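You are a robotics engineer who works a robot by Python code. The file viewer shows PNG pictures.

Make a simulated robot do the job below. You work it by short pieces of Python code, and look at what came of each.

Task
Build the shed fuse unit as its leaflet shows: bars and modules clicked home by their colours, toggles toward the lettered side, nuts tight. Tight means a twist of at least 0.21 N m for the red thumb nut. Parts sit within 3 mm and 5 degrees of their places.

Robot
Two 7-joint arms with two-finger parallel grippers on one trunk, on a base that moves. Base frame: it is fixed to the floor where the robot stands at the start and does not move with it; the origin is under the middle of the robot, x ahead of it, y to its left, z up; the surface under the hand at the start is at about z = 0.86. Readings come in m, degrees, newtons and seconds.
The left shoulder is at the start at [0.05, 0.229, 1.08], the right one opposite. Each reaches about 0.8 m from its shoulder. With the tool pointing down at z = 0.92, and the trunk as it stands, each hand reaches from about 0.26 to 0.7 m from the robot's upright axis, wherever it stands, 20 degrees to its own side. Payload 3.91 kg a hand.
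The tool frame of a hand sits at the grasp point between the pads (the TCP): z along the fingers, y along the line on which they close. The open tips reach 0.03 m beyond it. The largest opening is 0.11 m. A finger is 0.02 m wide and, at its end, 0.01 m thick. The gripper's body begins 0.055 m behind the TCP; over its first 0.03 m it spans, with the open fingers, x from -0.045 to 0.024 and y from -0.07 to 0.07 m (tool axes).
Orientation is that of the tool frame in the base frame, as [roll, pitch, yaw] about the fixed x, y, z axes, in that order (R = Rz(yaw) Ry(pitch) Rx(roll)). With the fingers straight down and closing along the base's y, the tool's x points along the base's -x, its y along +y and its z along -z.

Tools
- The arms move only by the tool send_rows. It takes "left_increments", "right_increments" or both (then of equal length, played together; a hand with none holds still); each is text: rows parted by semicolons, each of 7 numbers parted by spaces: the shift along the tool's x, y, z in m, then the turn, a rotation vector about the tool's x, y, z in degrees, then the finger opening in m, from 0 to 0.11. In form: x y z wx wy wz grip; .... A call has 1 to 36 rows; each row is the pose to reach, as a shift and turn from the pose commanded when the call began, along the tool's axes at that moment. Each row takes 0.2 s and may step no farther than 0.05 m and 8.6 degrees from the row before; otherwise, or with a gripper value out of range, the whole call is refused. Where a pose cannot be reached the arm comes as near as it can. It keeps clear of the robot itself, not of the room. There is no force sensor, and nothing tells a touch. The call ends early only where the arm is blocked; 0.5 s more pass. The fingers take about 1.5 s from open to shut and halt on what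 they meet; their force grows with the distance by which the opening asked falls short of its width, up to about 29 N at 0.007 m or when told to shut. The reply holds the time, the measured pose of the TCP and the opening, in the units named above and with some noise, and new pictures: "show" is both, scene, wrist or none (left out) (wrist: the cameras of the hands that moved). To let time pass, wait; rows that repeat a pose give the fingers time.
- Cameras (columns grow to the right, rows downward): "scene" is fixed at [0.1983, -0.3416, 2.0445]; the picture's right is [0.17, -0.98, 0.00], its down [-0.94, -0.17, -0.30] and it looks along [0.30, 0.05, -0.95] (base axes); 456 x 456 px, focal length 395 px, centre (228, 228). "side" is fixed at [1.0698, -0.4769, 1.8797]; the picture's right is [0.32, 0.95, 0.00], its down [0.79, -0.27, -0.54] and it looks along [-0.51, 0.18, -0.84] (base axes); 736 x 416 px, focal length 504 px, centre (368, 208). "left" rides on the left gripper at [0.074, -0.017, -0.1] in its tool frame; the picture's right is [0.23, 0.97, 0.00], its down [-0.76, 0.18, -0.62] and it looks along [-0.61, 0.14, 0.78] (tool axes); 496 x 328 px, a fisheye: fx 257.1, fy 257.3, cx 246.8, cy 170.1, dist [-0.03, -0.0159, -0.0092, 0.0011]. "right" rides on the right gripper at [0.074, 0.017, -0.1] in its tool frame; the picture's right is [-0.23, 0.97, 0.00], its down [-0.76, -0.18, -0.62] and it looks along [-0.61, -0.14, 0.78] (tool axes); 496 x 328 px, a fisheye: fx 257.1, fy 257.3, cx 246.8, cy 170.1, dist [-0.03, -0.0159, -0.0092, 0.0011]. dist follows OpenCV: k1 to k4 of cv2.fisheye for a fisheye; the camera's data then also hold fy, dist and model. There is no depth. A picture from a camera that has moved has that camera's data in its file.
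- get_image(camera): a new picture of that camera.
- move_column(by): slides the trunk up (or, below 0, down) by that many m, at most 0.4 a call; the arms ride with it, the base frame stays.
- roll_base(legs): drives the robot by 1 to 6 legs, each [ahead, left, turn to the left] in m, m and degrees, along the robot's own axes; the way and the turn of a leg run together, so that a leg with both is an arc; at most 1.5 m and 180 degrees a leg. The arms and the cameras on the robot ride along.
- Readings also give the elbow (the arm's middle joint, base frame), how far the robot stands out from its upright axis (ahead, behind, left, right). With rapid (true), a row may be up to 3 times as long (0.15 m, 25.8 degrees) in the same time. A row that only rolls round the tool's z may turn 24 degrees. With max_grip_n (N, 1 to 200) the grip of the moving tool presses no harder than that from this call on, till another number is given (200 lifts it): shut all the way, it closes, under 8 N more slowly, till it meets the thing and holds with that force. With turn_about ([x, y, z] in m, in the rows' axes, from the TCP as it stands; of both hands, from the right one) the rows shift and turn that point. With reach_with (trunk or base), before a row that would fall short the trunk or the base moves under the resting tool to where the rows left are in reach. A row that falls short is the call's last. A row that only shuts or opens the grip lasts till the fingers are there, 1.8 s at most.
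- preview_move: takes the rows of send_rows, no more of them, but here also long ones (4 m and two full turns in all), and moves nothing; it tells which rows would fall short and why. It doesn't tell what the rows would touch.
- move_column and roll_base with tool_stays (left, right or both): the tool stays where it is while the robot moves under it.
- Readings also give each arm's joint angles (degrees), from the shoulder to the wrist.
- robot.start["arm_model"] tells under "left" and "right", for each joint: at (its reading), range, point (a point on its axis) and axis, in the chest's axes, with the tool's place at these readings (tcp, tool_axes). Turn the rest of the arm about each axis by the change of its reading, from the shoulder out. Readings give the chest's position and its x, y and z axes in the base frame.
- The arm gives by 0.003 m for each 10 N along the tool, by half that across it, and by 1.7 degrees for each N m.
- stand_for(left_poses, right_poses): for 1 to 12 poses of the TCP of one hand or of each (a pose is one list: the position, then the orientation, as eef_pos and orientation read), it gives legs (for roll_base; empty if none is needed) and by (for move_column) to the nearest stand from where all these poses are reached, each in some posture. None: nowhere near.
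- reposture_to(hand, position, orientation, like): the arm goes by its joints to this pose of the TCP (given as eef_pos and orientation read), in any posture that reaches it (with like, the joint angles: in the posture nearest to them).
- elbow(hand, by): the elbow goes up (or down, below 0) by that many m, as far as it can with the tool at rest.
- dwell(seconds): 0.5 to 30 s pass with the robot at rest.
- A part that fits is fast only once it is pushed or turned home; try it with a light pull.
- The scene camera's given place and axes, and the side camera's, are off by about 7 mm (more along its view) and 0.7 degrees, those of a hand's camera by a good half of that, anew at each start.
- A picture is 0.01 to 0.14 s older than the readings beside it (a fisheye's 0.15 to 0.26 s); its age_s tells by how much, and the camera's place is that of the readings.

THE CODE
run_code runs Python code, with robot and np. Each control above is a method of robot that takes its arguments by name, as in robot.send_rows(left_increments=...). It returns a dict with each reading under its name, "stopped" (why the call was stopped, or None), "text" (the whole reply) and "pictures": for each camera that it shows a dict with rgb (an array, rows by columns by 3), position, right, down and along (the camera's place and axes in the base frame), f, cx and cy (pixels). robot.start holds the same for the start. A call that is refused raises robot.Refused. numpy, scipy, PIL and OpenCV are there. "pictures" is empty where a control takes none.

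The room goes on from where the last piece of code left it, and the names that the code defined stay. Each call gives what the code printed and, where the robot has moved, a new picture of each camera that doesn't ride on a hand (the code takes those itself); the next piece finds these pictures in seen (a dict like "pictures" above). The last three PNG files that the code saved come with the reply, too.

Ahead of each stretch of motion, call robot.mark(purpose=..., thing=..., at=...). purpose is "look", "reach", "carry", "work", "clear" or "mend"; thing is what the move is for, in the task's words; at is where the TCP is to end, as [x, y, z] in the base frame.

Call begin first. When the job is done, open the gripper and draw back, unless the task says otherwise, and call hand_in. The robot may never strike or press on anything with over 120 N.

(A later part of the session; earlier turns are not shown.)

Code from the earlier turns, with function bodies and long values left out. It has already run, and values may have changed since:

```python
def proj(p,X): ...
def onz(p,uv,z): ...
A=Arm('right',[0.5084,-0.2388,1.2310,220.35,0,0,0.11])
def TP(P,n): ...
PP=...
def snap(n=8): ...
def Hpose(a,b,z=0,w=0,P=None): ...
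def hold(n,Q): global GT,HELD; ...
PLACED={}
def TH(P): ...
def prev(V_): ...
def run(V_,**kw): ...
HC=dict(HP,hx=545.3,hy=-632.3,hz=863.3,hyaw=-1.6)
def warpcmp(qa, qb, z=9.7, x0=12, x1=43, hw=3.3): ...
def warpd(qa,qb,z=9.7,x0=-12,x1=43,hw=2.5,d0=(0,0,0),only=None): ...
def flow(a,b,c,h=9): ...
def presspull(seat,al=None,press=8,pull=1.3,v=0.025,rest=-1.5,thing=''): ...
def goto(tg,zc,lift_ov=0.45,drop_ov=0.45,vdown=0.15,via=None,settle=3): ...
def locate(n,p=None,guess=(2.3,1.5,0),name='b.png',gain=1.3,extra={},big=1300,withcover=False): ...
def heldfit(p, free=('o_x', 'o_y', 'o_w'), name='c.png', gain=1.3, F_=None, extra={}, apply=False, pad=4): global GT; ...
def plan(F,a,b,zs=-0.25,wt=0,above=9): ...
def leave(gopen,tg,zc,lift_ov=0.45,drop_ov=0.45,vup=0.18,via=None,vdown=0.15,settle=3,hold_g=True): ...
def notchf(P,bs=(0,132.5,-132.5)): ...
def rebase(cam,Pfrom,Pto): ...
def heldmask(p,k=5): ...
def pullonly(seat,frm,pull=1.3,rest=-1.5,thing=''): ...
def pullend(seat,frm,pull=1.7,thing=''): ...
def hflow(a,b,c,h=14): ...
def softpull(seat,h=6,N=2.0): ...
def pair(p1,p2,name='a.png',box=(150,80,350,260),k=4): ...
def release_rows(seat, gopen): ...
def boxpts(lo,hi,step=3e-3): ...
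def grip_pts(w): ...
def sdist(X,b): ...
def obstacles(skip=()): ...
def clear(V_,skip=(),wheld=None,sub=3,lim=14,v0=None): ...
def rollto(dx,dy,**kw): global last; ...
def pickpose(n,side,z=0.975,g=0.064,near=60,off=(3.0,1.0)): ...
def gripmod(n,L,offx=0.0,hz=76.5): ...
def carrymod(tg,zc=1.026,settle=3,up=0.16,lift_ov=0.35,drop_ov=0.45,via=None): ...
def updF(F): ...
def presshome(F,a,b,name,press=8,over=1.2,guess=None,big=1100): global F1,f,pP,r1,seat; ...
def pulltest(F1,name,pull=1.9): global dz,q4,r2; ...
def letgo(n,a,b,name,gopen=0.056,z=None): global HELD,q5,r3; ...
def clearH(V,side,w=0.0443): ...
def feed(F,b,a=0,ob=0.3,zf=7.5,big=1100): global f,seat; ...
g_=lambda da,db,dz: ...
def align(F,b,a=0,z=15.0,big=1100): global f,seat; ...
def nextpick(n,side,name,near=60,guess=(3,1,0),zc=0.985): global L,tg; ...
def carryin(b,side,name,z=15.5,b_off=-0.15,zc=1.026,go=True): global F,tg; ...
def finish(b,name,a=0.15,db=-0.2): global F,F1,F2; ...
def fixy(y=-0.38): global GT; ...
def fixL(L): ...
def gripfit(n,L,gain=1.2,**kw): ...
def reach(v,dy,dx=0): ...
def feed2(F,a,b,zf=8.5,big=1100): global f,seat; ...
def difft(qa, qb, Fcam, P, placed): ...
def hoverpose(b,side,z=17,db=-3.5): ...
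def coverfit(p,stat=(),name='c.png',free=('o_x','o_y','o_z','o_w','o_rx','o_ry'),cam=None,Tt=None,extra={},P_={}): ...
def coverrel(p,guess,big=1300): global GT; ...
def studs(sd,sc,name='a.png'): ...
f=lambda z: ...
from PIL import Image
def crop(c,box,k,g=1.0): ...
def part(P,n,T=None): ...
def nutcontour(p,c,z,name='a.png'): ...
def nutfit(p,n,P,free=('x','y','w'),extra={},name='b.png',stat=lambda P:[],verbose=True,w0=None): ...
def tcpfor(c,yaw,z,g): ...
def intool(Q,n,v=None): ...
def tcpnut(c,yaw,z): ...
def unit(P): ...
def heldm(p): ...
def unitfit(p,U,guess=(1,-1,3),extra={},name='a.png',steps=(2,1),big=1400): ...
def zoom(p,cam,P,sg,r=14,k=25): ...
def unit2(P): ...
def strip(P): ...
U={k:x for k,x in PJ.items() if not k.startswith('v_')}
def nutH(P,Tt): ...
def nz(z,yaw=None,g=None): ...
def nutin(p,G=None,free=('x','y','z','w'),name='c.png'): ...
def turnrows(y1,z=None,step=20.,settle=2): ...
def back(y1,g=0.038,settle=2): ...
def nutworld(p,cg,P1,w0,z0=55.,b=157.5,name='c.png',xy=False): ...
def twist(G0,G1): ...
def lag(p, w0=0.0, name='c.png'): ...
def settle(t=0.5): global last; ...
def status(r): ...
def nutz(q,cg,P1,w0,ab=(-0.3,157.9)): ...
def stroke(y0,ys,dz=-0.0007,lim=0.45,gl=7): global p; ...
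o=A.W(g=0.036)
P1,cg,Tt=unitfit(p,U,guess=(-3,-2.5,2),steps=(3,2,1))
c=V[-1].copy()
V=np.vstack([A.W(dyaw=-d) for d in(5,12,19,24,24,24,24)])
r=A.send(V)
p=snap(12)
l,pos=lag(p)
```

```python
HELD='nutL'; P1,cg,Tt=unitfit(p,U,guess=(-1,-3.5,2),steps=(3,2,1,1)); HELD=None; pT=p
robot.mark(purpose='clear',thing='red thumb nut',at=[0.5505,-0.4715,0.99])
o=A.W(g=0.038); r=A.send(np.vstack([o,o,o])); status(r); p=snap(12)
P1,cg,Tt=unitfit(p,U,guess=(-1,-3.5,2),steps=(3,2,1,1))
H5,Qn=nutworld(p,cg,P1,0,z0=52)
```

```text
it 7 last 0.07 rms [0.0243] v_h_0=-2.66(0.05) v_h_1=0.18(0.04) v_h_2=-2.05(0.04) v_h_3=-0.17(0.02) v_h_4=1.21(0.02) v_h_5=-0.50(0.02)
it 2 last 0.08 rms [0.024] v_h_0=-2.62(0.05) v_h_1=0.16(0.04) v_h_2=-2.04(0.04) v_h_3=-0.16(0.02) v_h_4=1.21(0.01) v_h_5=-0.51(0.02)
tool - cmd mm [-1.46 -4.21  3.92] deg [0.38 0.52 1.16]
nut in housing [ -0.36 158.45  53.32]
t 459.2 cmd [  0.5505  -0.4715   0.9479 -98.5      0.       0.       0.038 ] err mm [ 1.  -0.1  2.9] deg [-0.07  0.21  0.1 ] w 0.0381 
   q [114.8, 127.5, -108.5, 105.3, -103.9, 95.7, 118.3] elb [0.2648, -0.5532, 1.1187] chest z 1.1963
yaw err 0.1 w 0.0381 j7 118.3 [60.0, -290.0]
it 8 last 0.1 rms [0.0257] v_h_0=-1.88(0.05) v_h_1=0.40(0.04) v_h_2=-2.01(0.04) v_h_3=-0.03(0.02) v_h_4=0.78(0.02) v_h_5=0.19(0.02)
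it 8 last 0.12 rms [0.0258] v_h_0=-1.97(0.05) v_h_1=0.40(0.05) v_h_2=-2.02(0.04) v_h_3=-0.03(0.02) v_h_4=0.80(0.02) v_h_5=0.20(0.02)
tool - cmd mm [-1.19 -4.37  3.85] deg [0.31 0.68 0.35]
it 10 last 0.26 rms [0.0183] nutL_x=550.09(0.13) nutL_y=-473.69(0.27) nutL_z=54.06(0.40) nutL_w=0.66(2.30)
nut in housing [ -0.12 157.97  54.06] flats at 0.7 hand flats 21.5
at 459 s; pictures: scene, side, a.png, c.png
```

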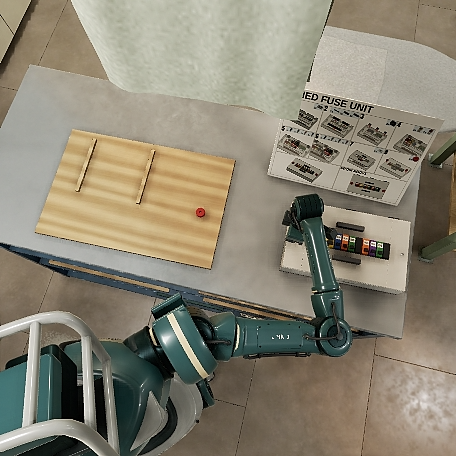

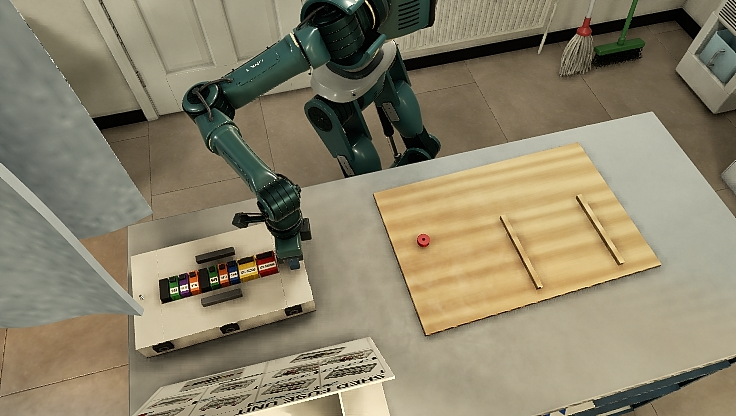

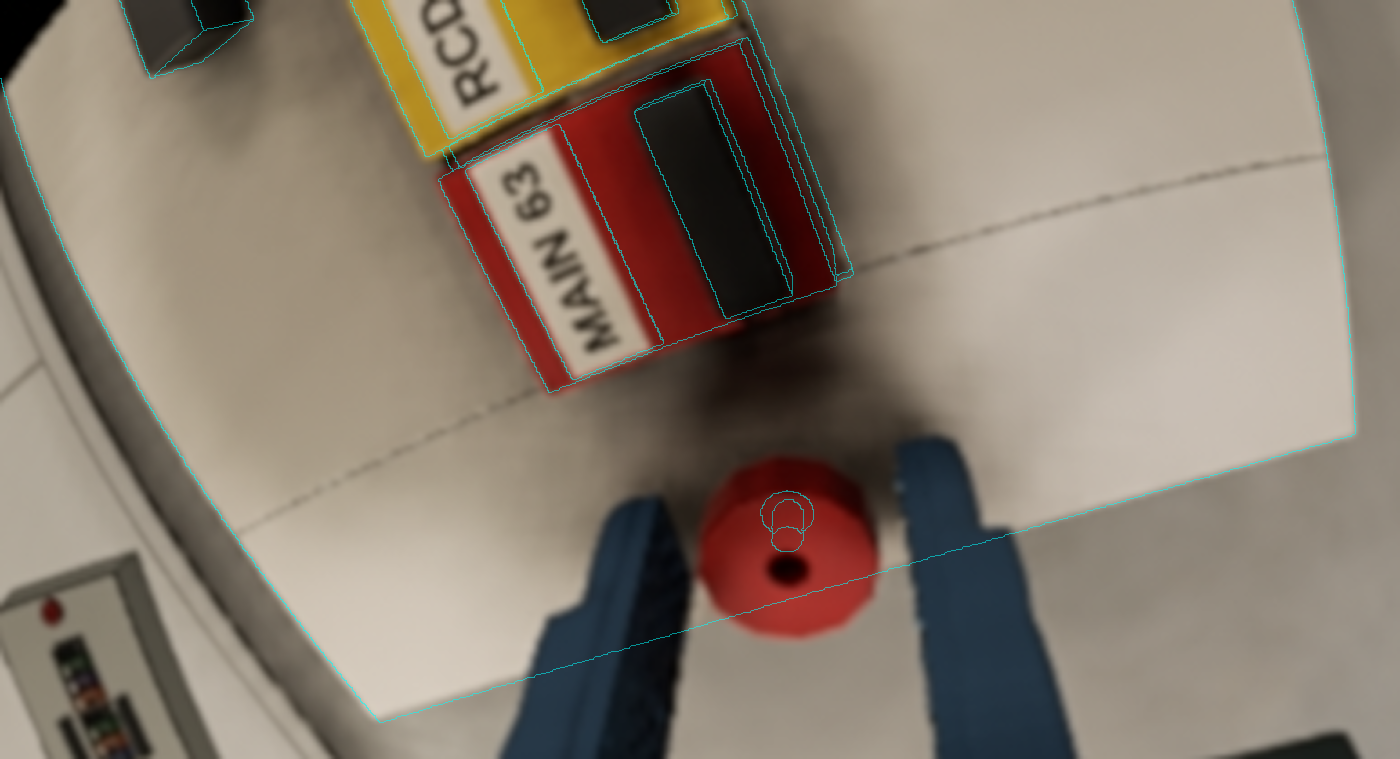

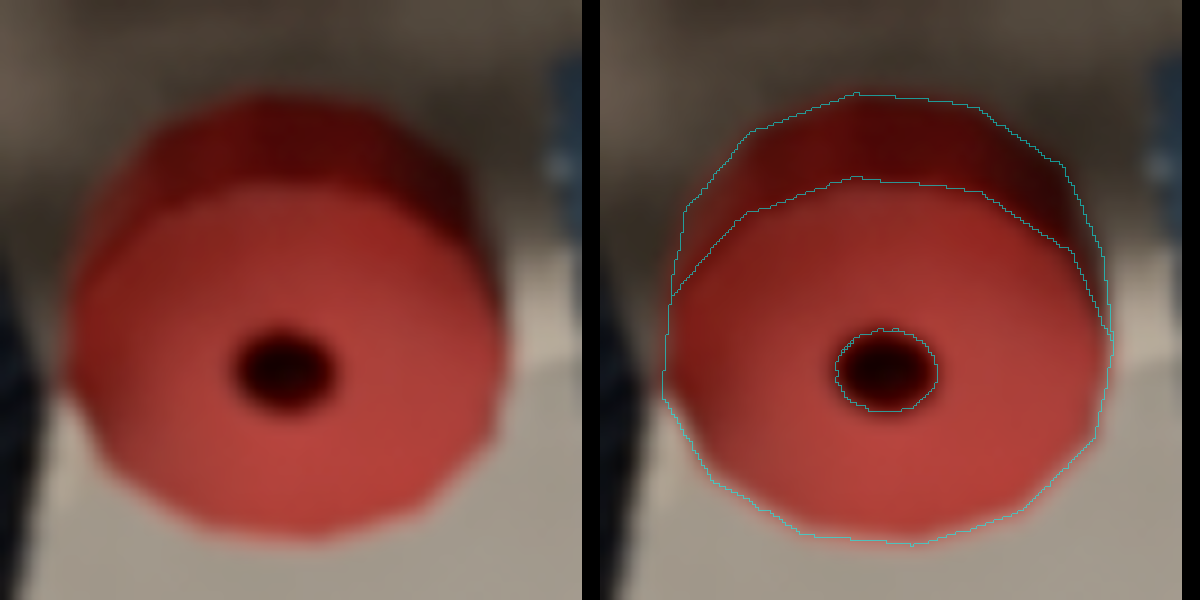

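```python
PLACED['nutL']=(0,157.5,53,0)
for dy in(0.06,0.08,0.1):
  for yaw in(110,125):
    t=robot.preview_move(right_increments=A.rows(np.vstack([A.W(z=1.0),A.W(z=1.0,yaw=0),A.W(p=(0.541,-0.789+dy,1.0),yaw=yaw),A.W(p=(0.541,-0.789+dy,0.946),yaw=yaw)])))['text']; print(dy,yaw,t[:200])
hov=tcpfor((583.0-1.5,-184.0),-10,0.945,0.045)
V=goto(hov,0.99,lift_ov=0.2,drop_ov=0.7); clear(V); prev(V); print(np.round(V[:,:4],3))
```

```text
0.06 110 every row is in reach
0.06 125 every row is in reach
0.08 110 every row is in reach
0.08 125 every row is in reach
0.1 110 every row is in reach
0.1 125 every row is in reach
P:cover/finger 0.2@0.0; P:nutL/finger 4.6@0.0; H:wallL/finger 6.6@0.0; H:post1/finger 13.6@0.0
18 rows: every row is in reach
[[  0.55   -0.471   0.957 -98.5  ]
 [  0.55   -0.471   0.98  -98.5  ]
 [  0.551  -0.466   0.99  -96.797]
 [  0.553  -0.447   0.99  -91.087]
 [  0.556  -0.421   0.99  -82.988]
 [  0.559  -0.395   0.99  -74.869]
 [  0.562  -0.369   0.99  -66.75 ]
 [  0.565  -0.342   0.99  -58.631]
 [  0.568  -0.316   0.99  -50.513]
 [  0.571  -0.29    0.99  -42.394]
 [  0.574  -0.264   0.99  -34.275]
 [  0.577  -0.237   0.988 -26.156]
 [  0.58   -0.211   0.973 -18.038]
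 [  0.582  -0.192   0.952 -12.01 ]
 [  0.583  -0.185   0.945 -10.   ]
 [  0.583  -0.185   0.945 -10.   ]
 [  0.583  -0.185   0.945 -10.   ]
 [  0.583  -0.185   0.945 -10.   ]]
at 459 s; pictures: scene, side
```

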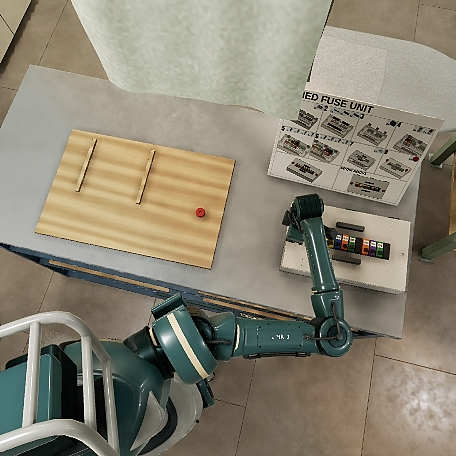

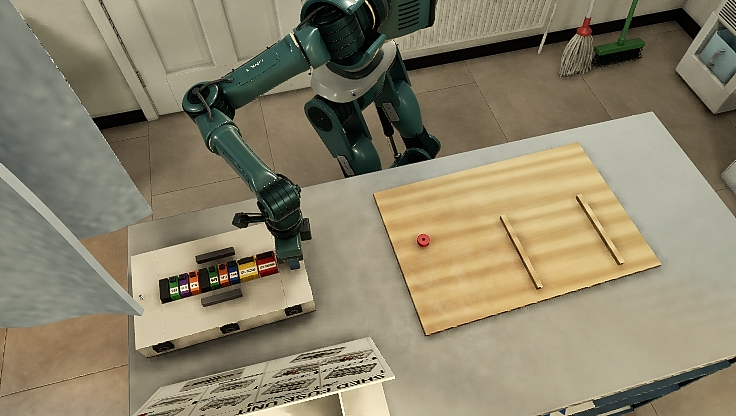

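```python
robot.mark(purpose='reach',thing='second red thumb nut',at=[0.583,-0.185,0.90])
r=run(V); p=snap(16); p_hov=p
Q=nutfit(p,'nutR',dict(PP,nutR_x=float(onz(p,np.array([247,115.]),0.8796)[0]*1e3),nutR_y=float(onz(p,np.array([247,115.]),0.8796)[1]*1e3))) if 0 else None
Image.fromarray(crop(p,(0,0,496,328),2.8,1.1)).save('a.png')
I=p['rgb'].astype(float); red=(I[...,0]>1.9*I[...,1])&(I[...,0]>100); red[:60]=0; red[200:]=0; red[:,:190]=0; red[:,310:]=0
yy,xx=np.nonzero(red); c0=onz(p,np.array([xx.mean(),yy.mean()]),0.877)*1e3; print(c0)
Q=nutfit(p,'nutR',dict(PP,nutR_x=c0[0],nutR_y=c0[1]))
Q3=nutfit(p,'nutR',Q,free=('x','y','z','w'),w0=Q['nutR_w'],name='c.png')
```

```text
t 462.9 cmd [  0.583  -0.185   0.945 -10.      0.      0.      0.045] err mm [1.2 0.6 2.7] deg [-0.3   0.05  0.4 ] w 0.0444 
   q [99.1, 81.9, -111.5, 110.5, -93.4, 78.1, 78.7] elb [0.4616, -0.4506, 1.201] chest z 1.1986
[ 579.7002 -182.5674  877.    ]
it 5 last 0.04 rms [0.0182] nutR_x=579.35(0.08) nutR_y=-182.53(0.09) nutR_w=-7.28(2.30)
it 7 last 0.07 rms [0.0181] nutR_x=579.35(0.08) nutR_y=-182.52(0.09) nutR_w=22.02(2.09)
it 4 last 0.02 rms [0.0181] nutR_x=579.35(0.08) nutR_y=-182.52(0.09) nutR_w=22.39(2.20)
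it 10 last 0.09 rms [0.0174] nutR_x=579.85(0.21) nutR_y=-182.78(0.12) nutR_z=1.18(0.45) nutR_w=23.17(2.10)
at 463 s; pictures: scene, side, a.png, b.png, c.png
```

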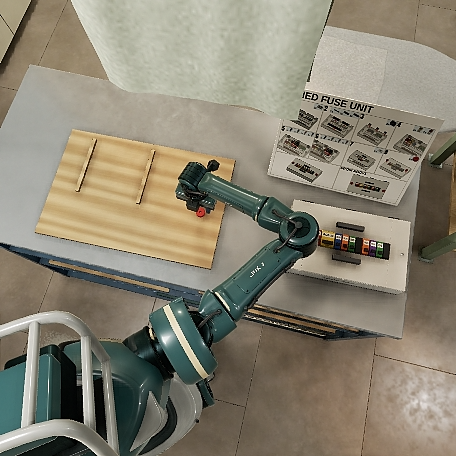

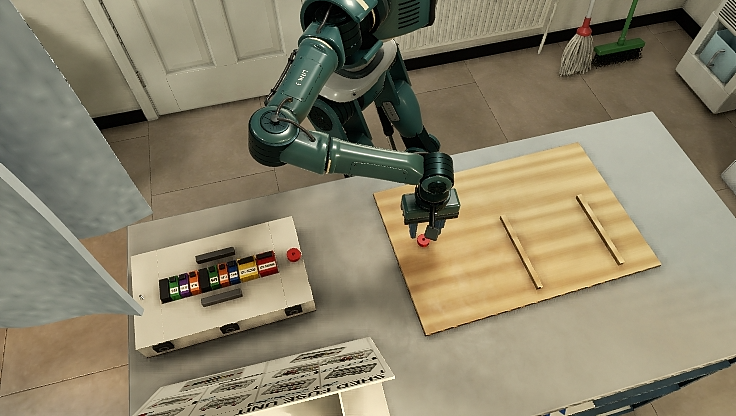

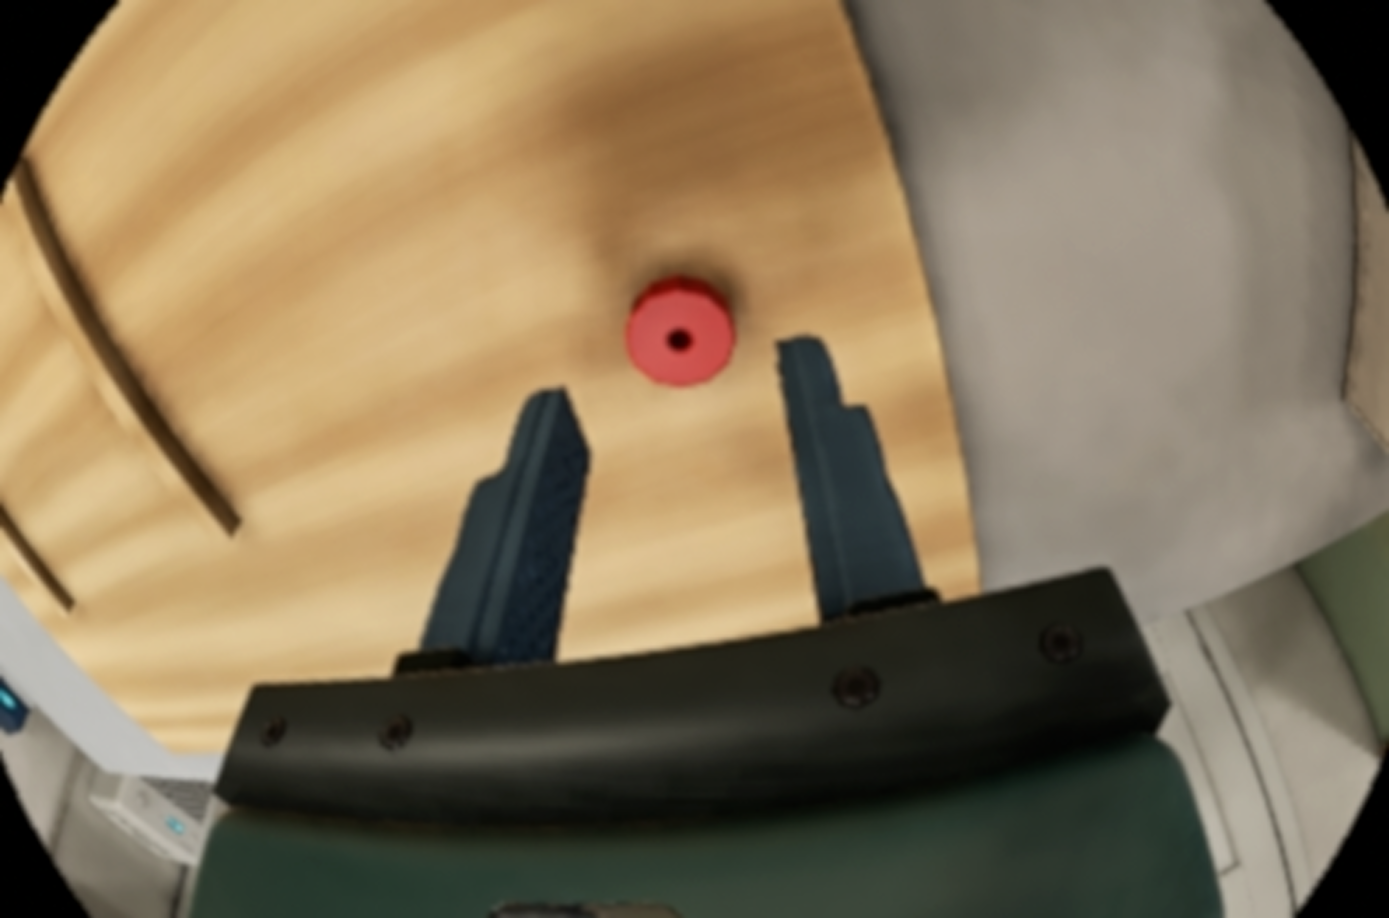

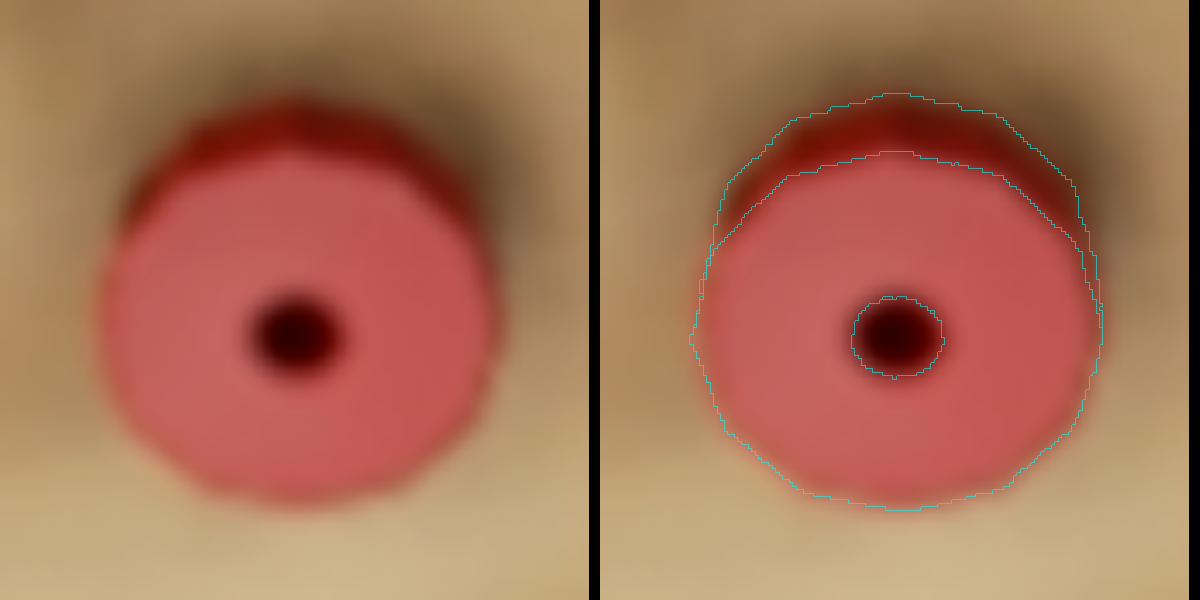

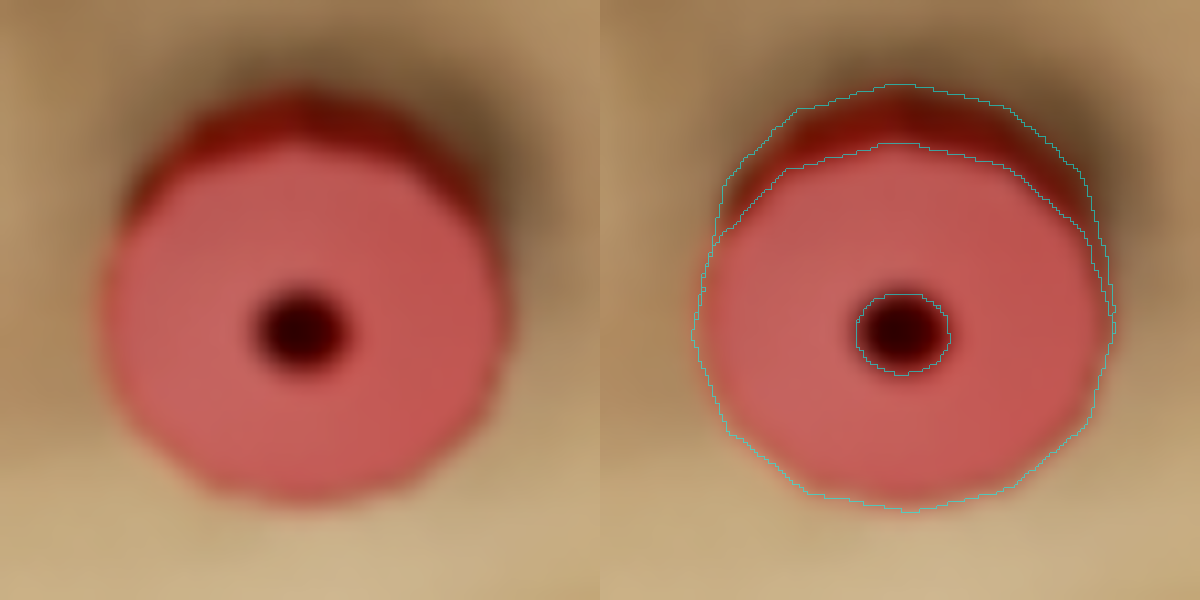

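```python
tg=tcpfor((579.15,-182.4),-7.6,0.898,0.04); print(np.round(tg,4))
V=A.traj([(tg,0.12)]); V=np.vstack([V]+[V[-1]]*3)
r=run(V); p=snap(12)
Q2=nutfit(p,'nutR',Q,free=('x','y','w'),w0=22.4)
Q3=nutfit(p,'nutR',Q2,free=('x','y','z','w'),w0=22.4)
print(intool(Q2,'nutR'),intool(Q3,'nutR'))
# triangulate the hole between the two pictures
def holepx(q,Q,n):
    u=proj(q,(TP(Q,n)[1]+[0,0,PP['nT']/1e3])[None])[0]; x,y=int(round(u[0])),int(round(u[1])); s=q['rgb'][y-7:y+8,x-7:x+8,0].astype(float); w=np.clip((s.max()+s.min())/2-s,0,None); yy,xx=np.mgrid[y-7:y+8,x-7:x+8]; return np.array([(w*xx).sum(),(w*yy).sum()])/w.sum()
u1,u2=holepx(p_hov,Q,'nutR'),holepx(p,Q2,'nutR')
for z in(.877,.878,.879,.880,.881): print(z,np.round((onz(p_hov,u1,z)-onz(p,u2,z))*1e3,2))
Image.fromarray(crop(p,(150,80,350,260),6,1.0)).save('a.png')
```

```text
[ 0.5807 -0.1834  0.898  -7.6     0.      0.      0.04  ]
t 464.4 cmd [ 0.5807 -0.1834  0.898  -7.6     0.      0.      0.04  ] err mm [ 0.1 -1.4  0.7] deg [-0.3   0.04  0.2 ] w 0.0405 
   q [93.0, 79.6, -114.0, 108.4, -96.5, 70.2, 77.7] elb [0.469, -0.438, 1.196] chest z 1.1986
it 4 last 0.06 rms [0.0186] nutR_x=578.77(0.11) nutR_y=-181.21(0.10) nutR_w=24.15(2.95)
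it 10 last 0.22 rms [0.0183] nutR_x=579.83(0.32) nutR_y=-181.67(0.15) nutR_z=1.57(0.48) nutR_w=23.19(2.56)
[-2.1892 -1.8826 34.    ] [-1.0716 -1.5676 32.4279]
0.877 [ 0.92 -1.37  0.  ]
0.878 [ 0.74 -1.31  0.  ]
0.879 [ 0.55 -1.24  0.  ]
0.88 [ 0.37 -1.18  0.  ]
0.881 [ 0.19 -1.11  0.  ]
at 464 s; pictures: scene, side, b.png, a.png
```

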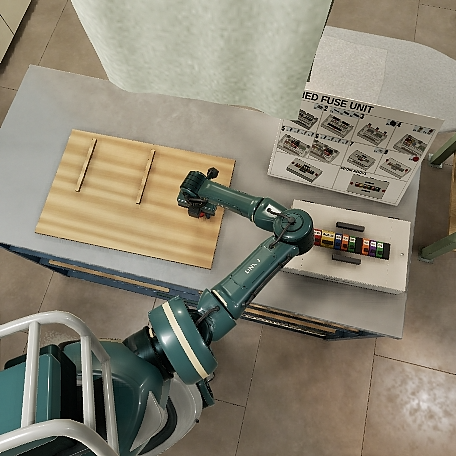

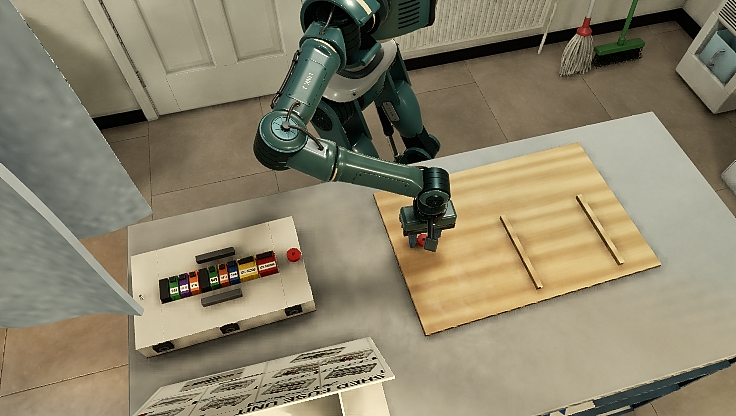

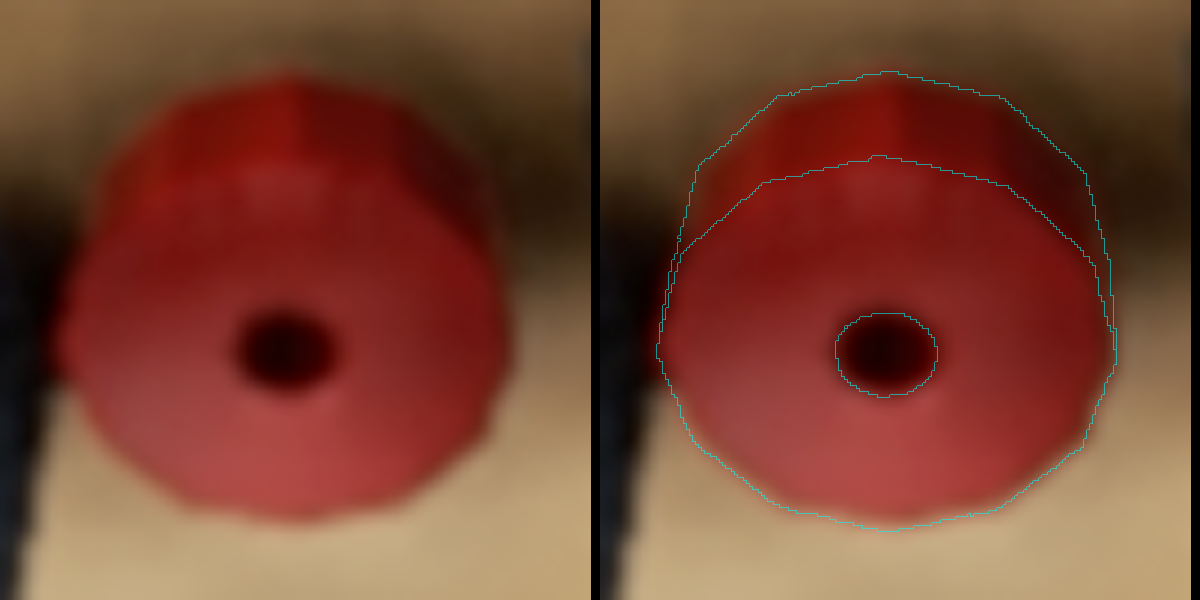

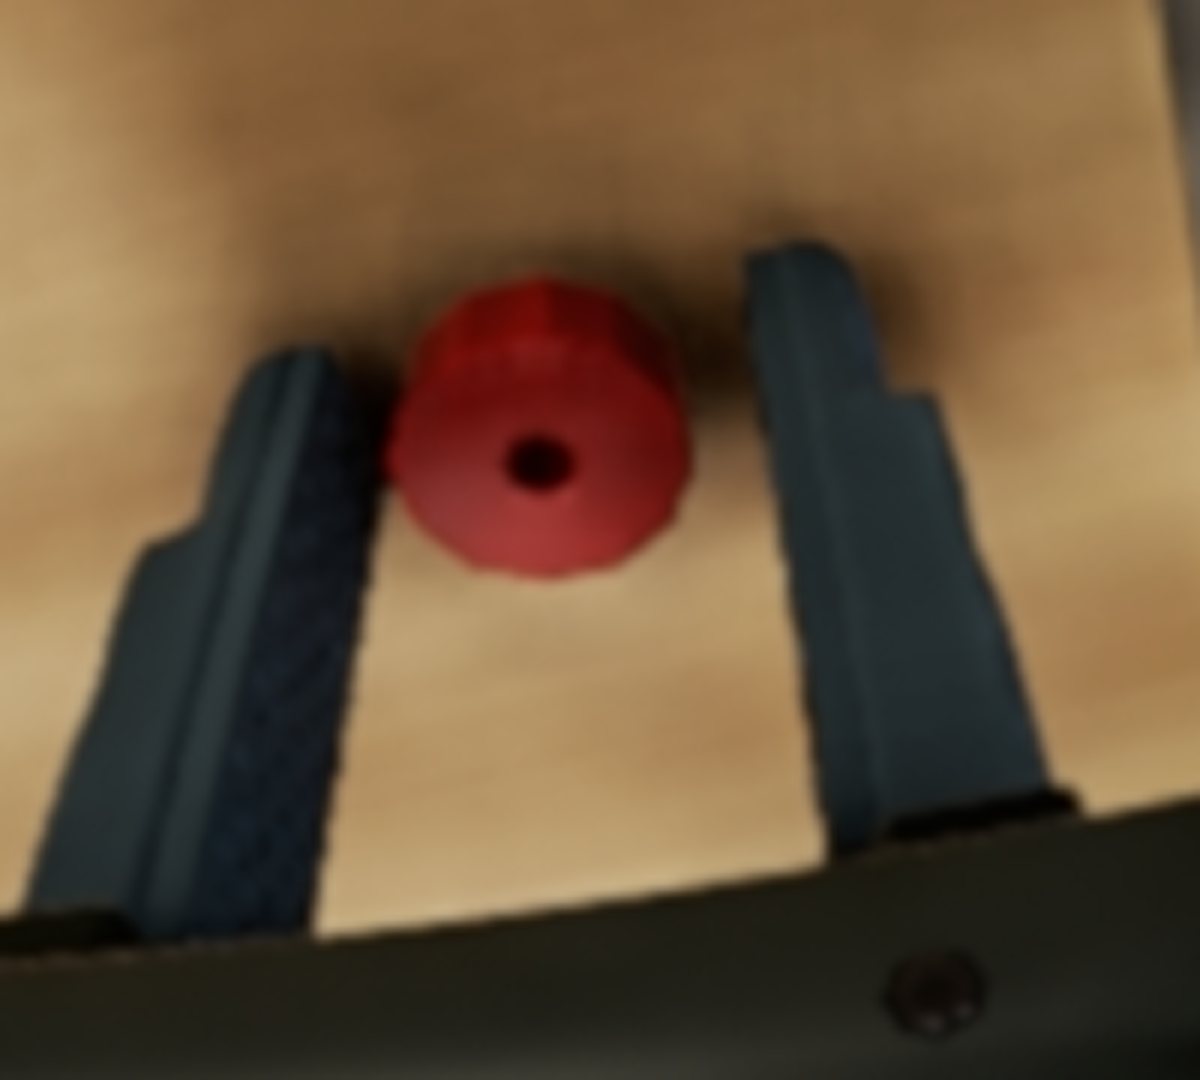

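```python
c=A.W(g=0.020); r=A.send(np.vstack([c,c,c])); p=snap(12)
Q4=nutfit(p,'nutR',dict(Q2,nutR_z=0.6),free=('x','y','w'),w0=23)
Q5=nutfit(p,'nutR',Q4,free=('x','y','z','w'),w0=23,name='c.png')
print(intool(Q4,'nutR'),intool(Q5,'nutR'))
hold('nutR',Q4); ONB=[]
sR=Hpose(0,-157.5,62,0,HC)[1]; print(sR)
DY=0.08
hov=tcpnut(sR[:2]+np.array([0,DY]),116,0.999); print(np.round(hov,4))
V=goto(hov,0.999,lift_ov=0.6,settle=0); clear(V,wheld=0.028); ok=prev(V); print(np.round(V[:,:4],3))
```

```text
t 465.6 cmd [ 0.5807 -0.1834  0.898  -7.6     0.      0.      0.02  ] err mm [ 0.1 -1.4  0.9] deg [-0.3   0.04  0.2 ] w 0.0268 
   q [93.0, 79.6, -113.9, 108.5, -96.5, 70.2, 77.7] elb [0.469, -0.438, 1.196] chest z 1.1986
it 5 last 0.04 rms [0.0161] nutR_x=579.22(0.09) nutR_y=-182.41(0.12) nutR_w=21.47(2.88)
it 2 last 0.06 rms [0.016] nutR_x=579.19(0.34) nutR_y=-182.39(0.19) nutR_z=0.56(0.51) nutR_w=21.39(2.74)
[-1.5833 -0.7523 33.4   ] [-1.6129 -0.7689 33.4403]
in hand: origin [-1.58 -0.75 33.4 ] 
 [[ 0.874  -0.4859  0.    ]
 [-0.4859 -0.874   0.    ]
 [ 0.      0.     -1.    ]]
[ 0.5414 -0.789   0.926 ]
[  0.5414  -0.7073   0.999  116.       0.       0.       0.02  ]
board/finger 4.0@0.0; board/held 5.9@0.0
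19 rows: every row is in reach
[[  0.581  -0.183   0.907  -7.6  ]
 [  0.581  -0.184   0.934  -7.532]
 [  0.58   -0.195   0.969  -4.768]
 [  0.578  -0.224   0.993   1.985]
 [  0.575  -0.259   0.999  10.133]
 [  0.572  -0.293   0.999  18.28 ]
 [  0.57   -0.328   0.999  26.428]
 [  0.567  -0.362   0.999  34.576]
 [  0.565  -0.397   0.999  42.723]
 [  0.562  -0.431   0.999  50.871]
 [  0.56   -0.466   0.999  59.019]
 [  0.557  -0.5     0.999  67.166]
 [  0.554  -0.535   0.999  75.314]
 [  0.552  -0.569   0.999  83.462]
 [  0.549  -0.604   0.999  91.609]
 [  0.547  -0.638   0.999  99.757]
 [  0.544  -0.673   0.999 107.904]
 [  0.542  -0.699   0.999 113.976]
 [  0.541  -0.707   0.999 116.   ]]
at 466 s; pictures: scene, side, b.png, c.png
```

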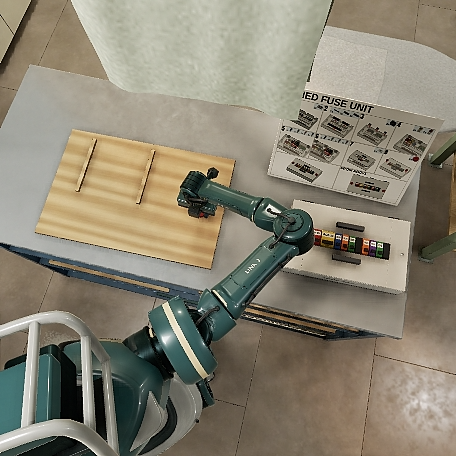

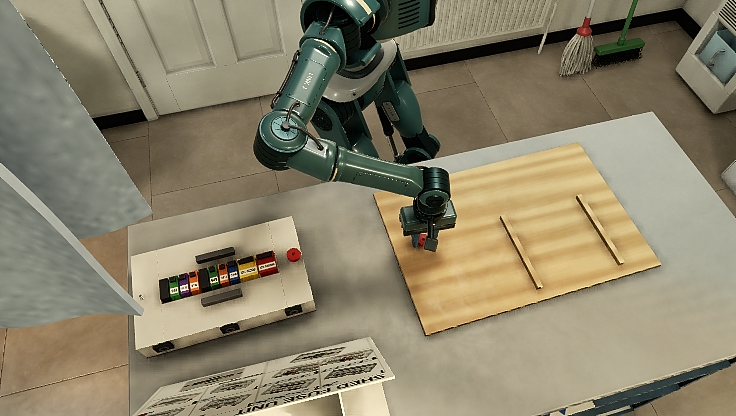

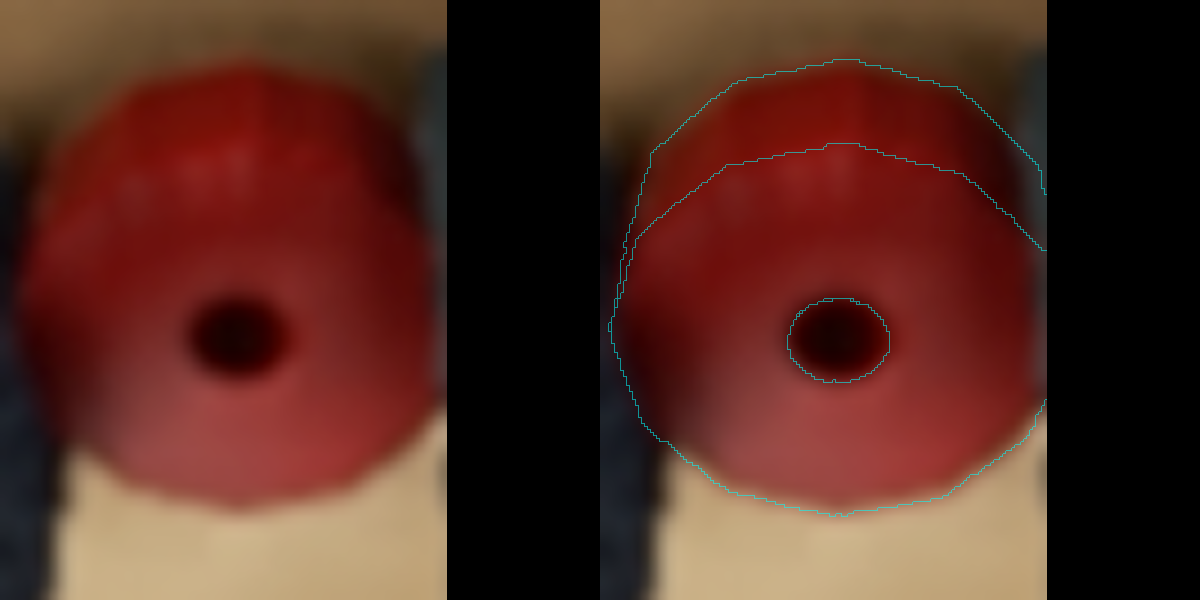

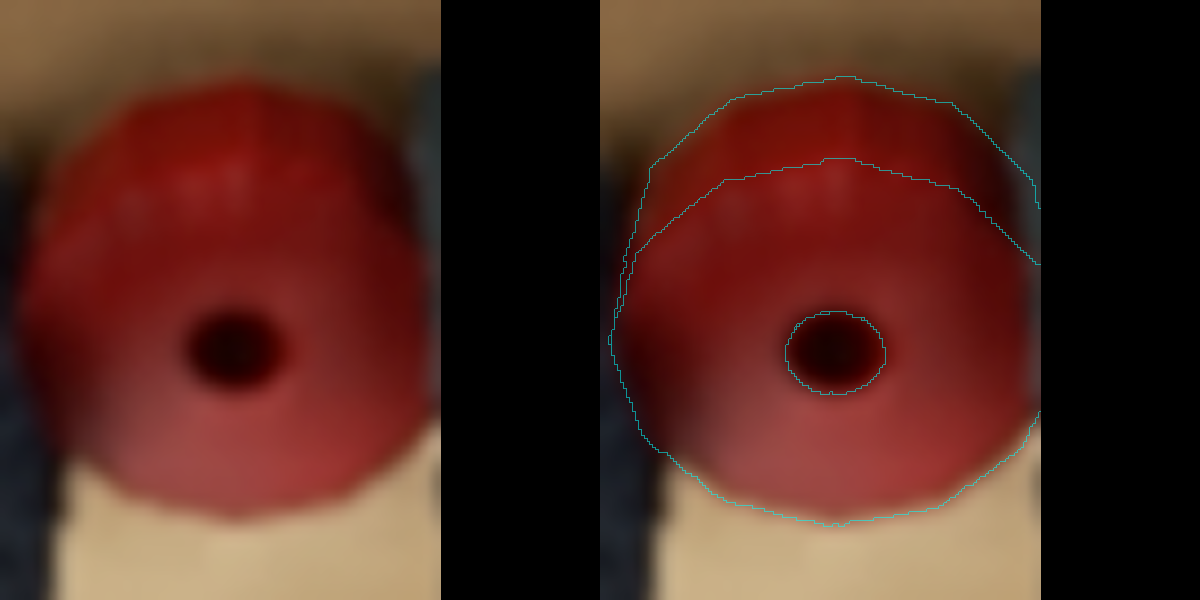

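```python
hov[0]+=0.003
V=goto(hov,0.999,lift_ov=0.6,settle=0)
robot.mark(purpose='carry',thing='second red thumb nut',at=[0.541,-0.787,0.955])
r=run(V); print(r["right joints allow a turn about the tool's z of"])
v_before=A.v.copy(); rb=r; b_before=r['robot x, y, heading']
r=rollto(-0.003,-DY)
p=snap(16)
Image.fromarray(crop(p,(0,0,496,328),2.8,1.1)).save('a.png')
print(rb['right_eef_pos'],rb['right_orientation'],r['right_eef_pos'],r['right_orientation'],r['right_joint angles'])
```

```text
t 469.9 cmd [  0.5444  -0.7073   0.999  116.       0.       0.       0.02  ] err mm [4.4 0.4 4. ] deg [-0.18 -0.09  0.3 ] w 0.0268 
   q [99.4, 121.6, -89.3, 56.7, -99.2, 94.3, -141.3] elb [0.2834, -0.556, 1.1719] chest z 1.1944
[320.0, -30.0]
t 471.6 base [ 0.0286 -0.1153 40.4   ] -> [ 0.0276 -0.1967 40.2   ] stopped None A.v [  0.5413  -0.7905   0.999  115.8      0.       0.       0.02  ] read [0.5436, -0.7866, 1.0025] [-180.0, 0.4, 116.1] chest [0.0269, -0.1955, 1.195]
[0.5488, -0.7069, 1.003] [-180.0, 0.2, 116.3] [0.5436, -0.7866, 1.0025] [-180.0, 0.4, 116.1] [99.4, 121.6, -89.3, 56.6, -99.2, 94.3, -141.3]
at 472 s; pictures: scene, side, a.png
```

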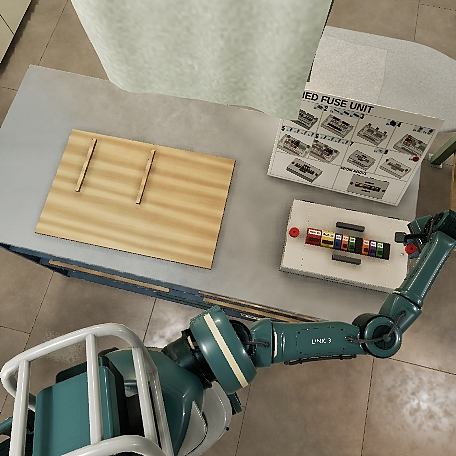

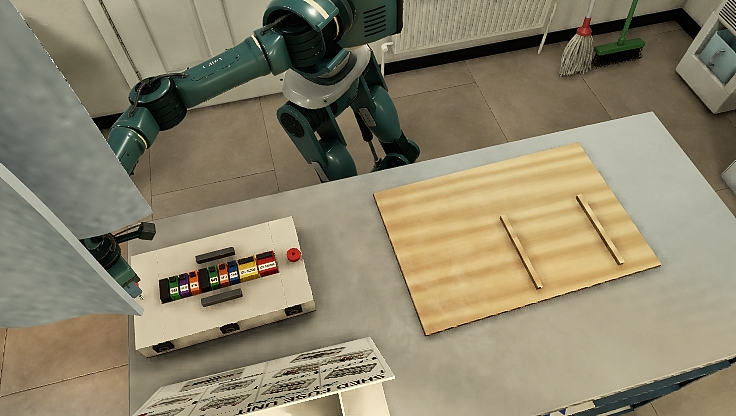

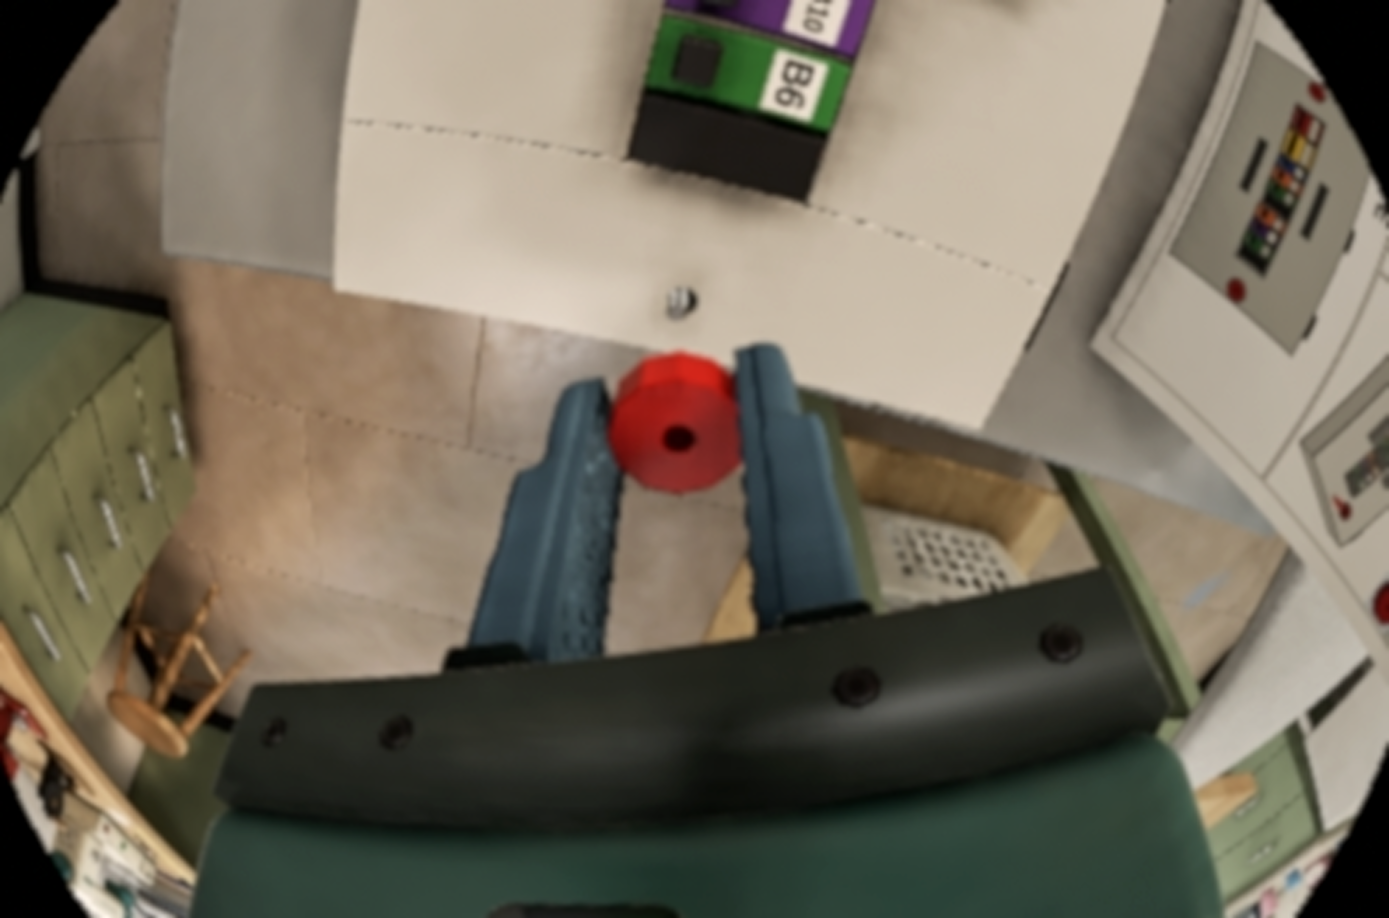

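```python
P1,cg,Tt=unitfit(p,U,guess=(0,2.5,3),steps=(4,2.5,1.5,1))
n0=nutH(P1,Tt)
Image.fromarray(zoom(p,cg,P1,-1)).save('b.png')
print(lag(p))
```

```text
it 8 last 0.18 rms [0.0207] v_h_0=-0.67(0.12) v_h_1=-0.32(0.10) v_h_2=0.83(0.06) v_h_3=0.12(0.03) v_h_4=0.71(0.03) v_h_5=-0.49(0.02)
tool - cmd mm [0.95 2.61 1.96] deg [ 0.17 -0.22  0.83]
nut in housing [   1.04 -157.96  103.56]
(np.float64(0.10841000363123143), array([-1.574 , -0.3423, 33.4   ]))
at 472 s; pictures: a.png, b.png, c.png
```

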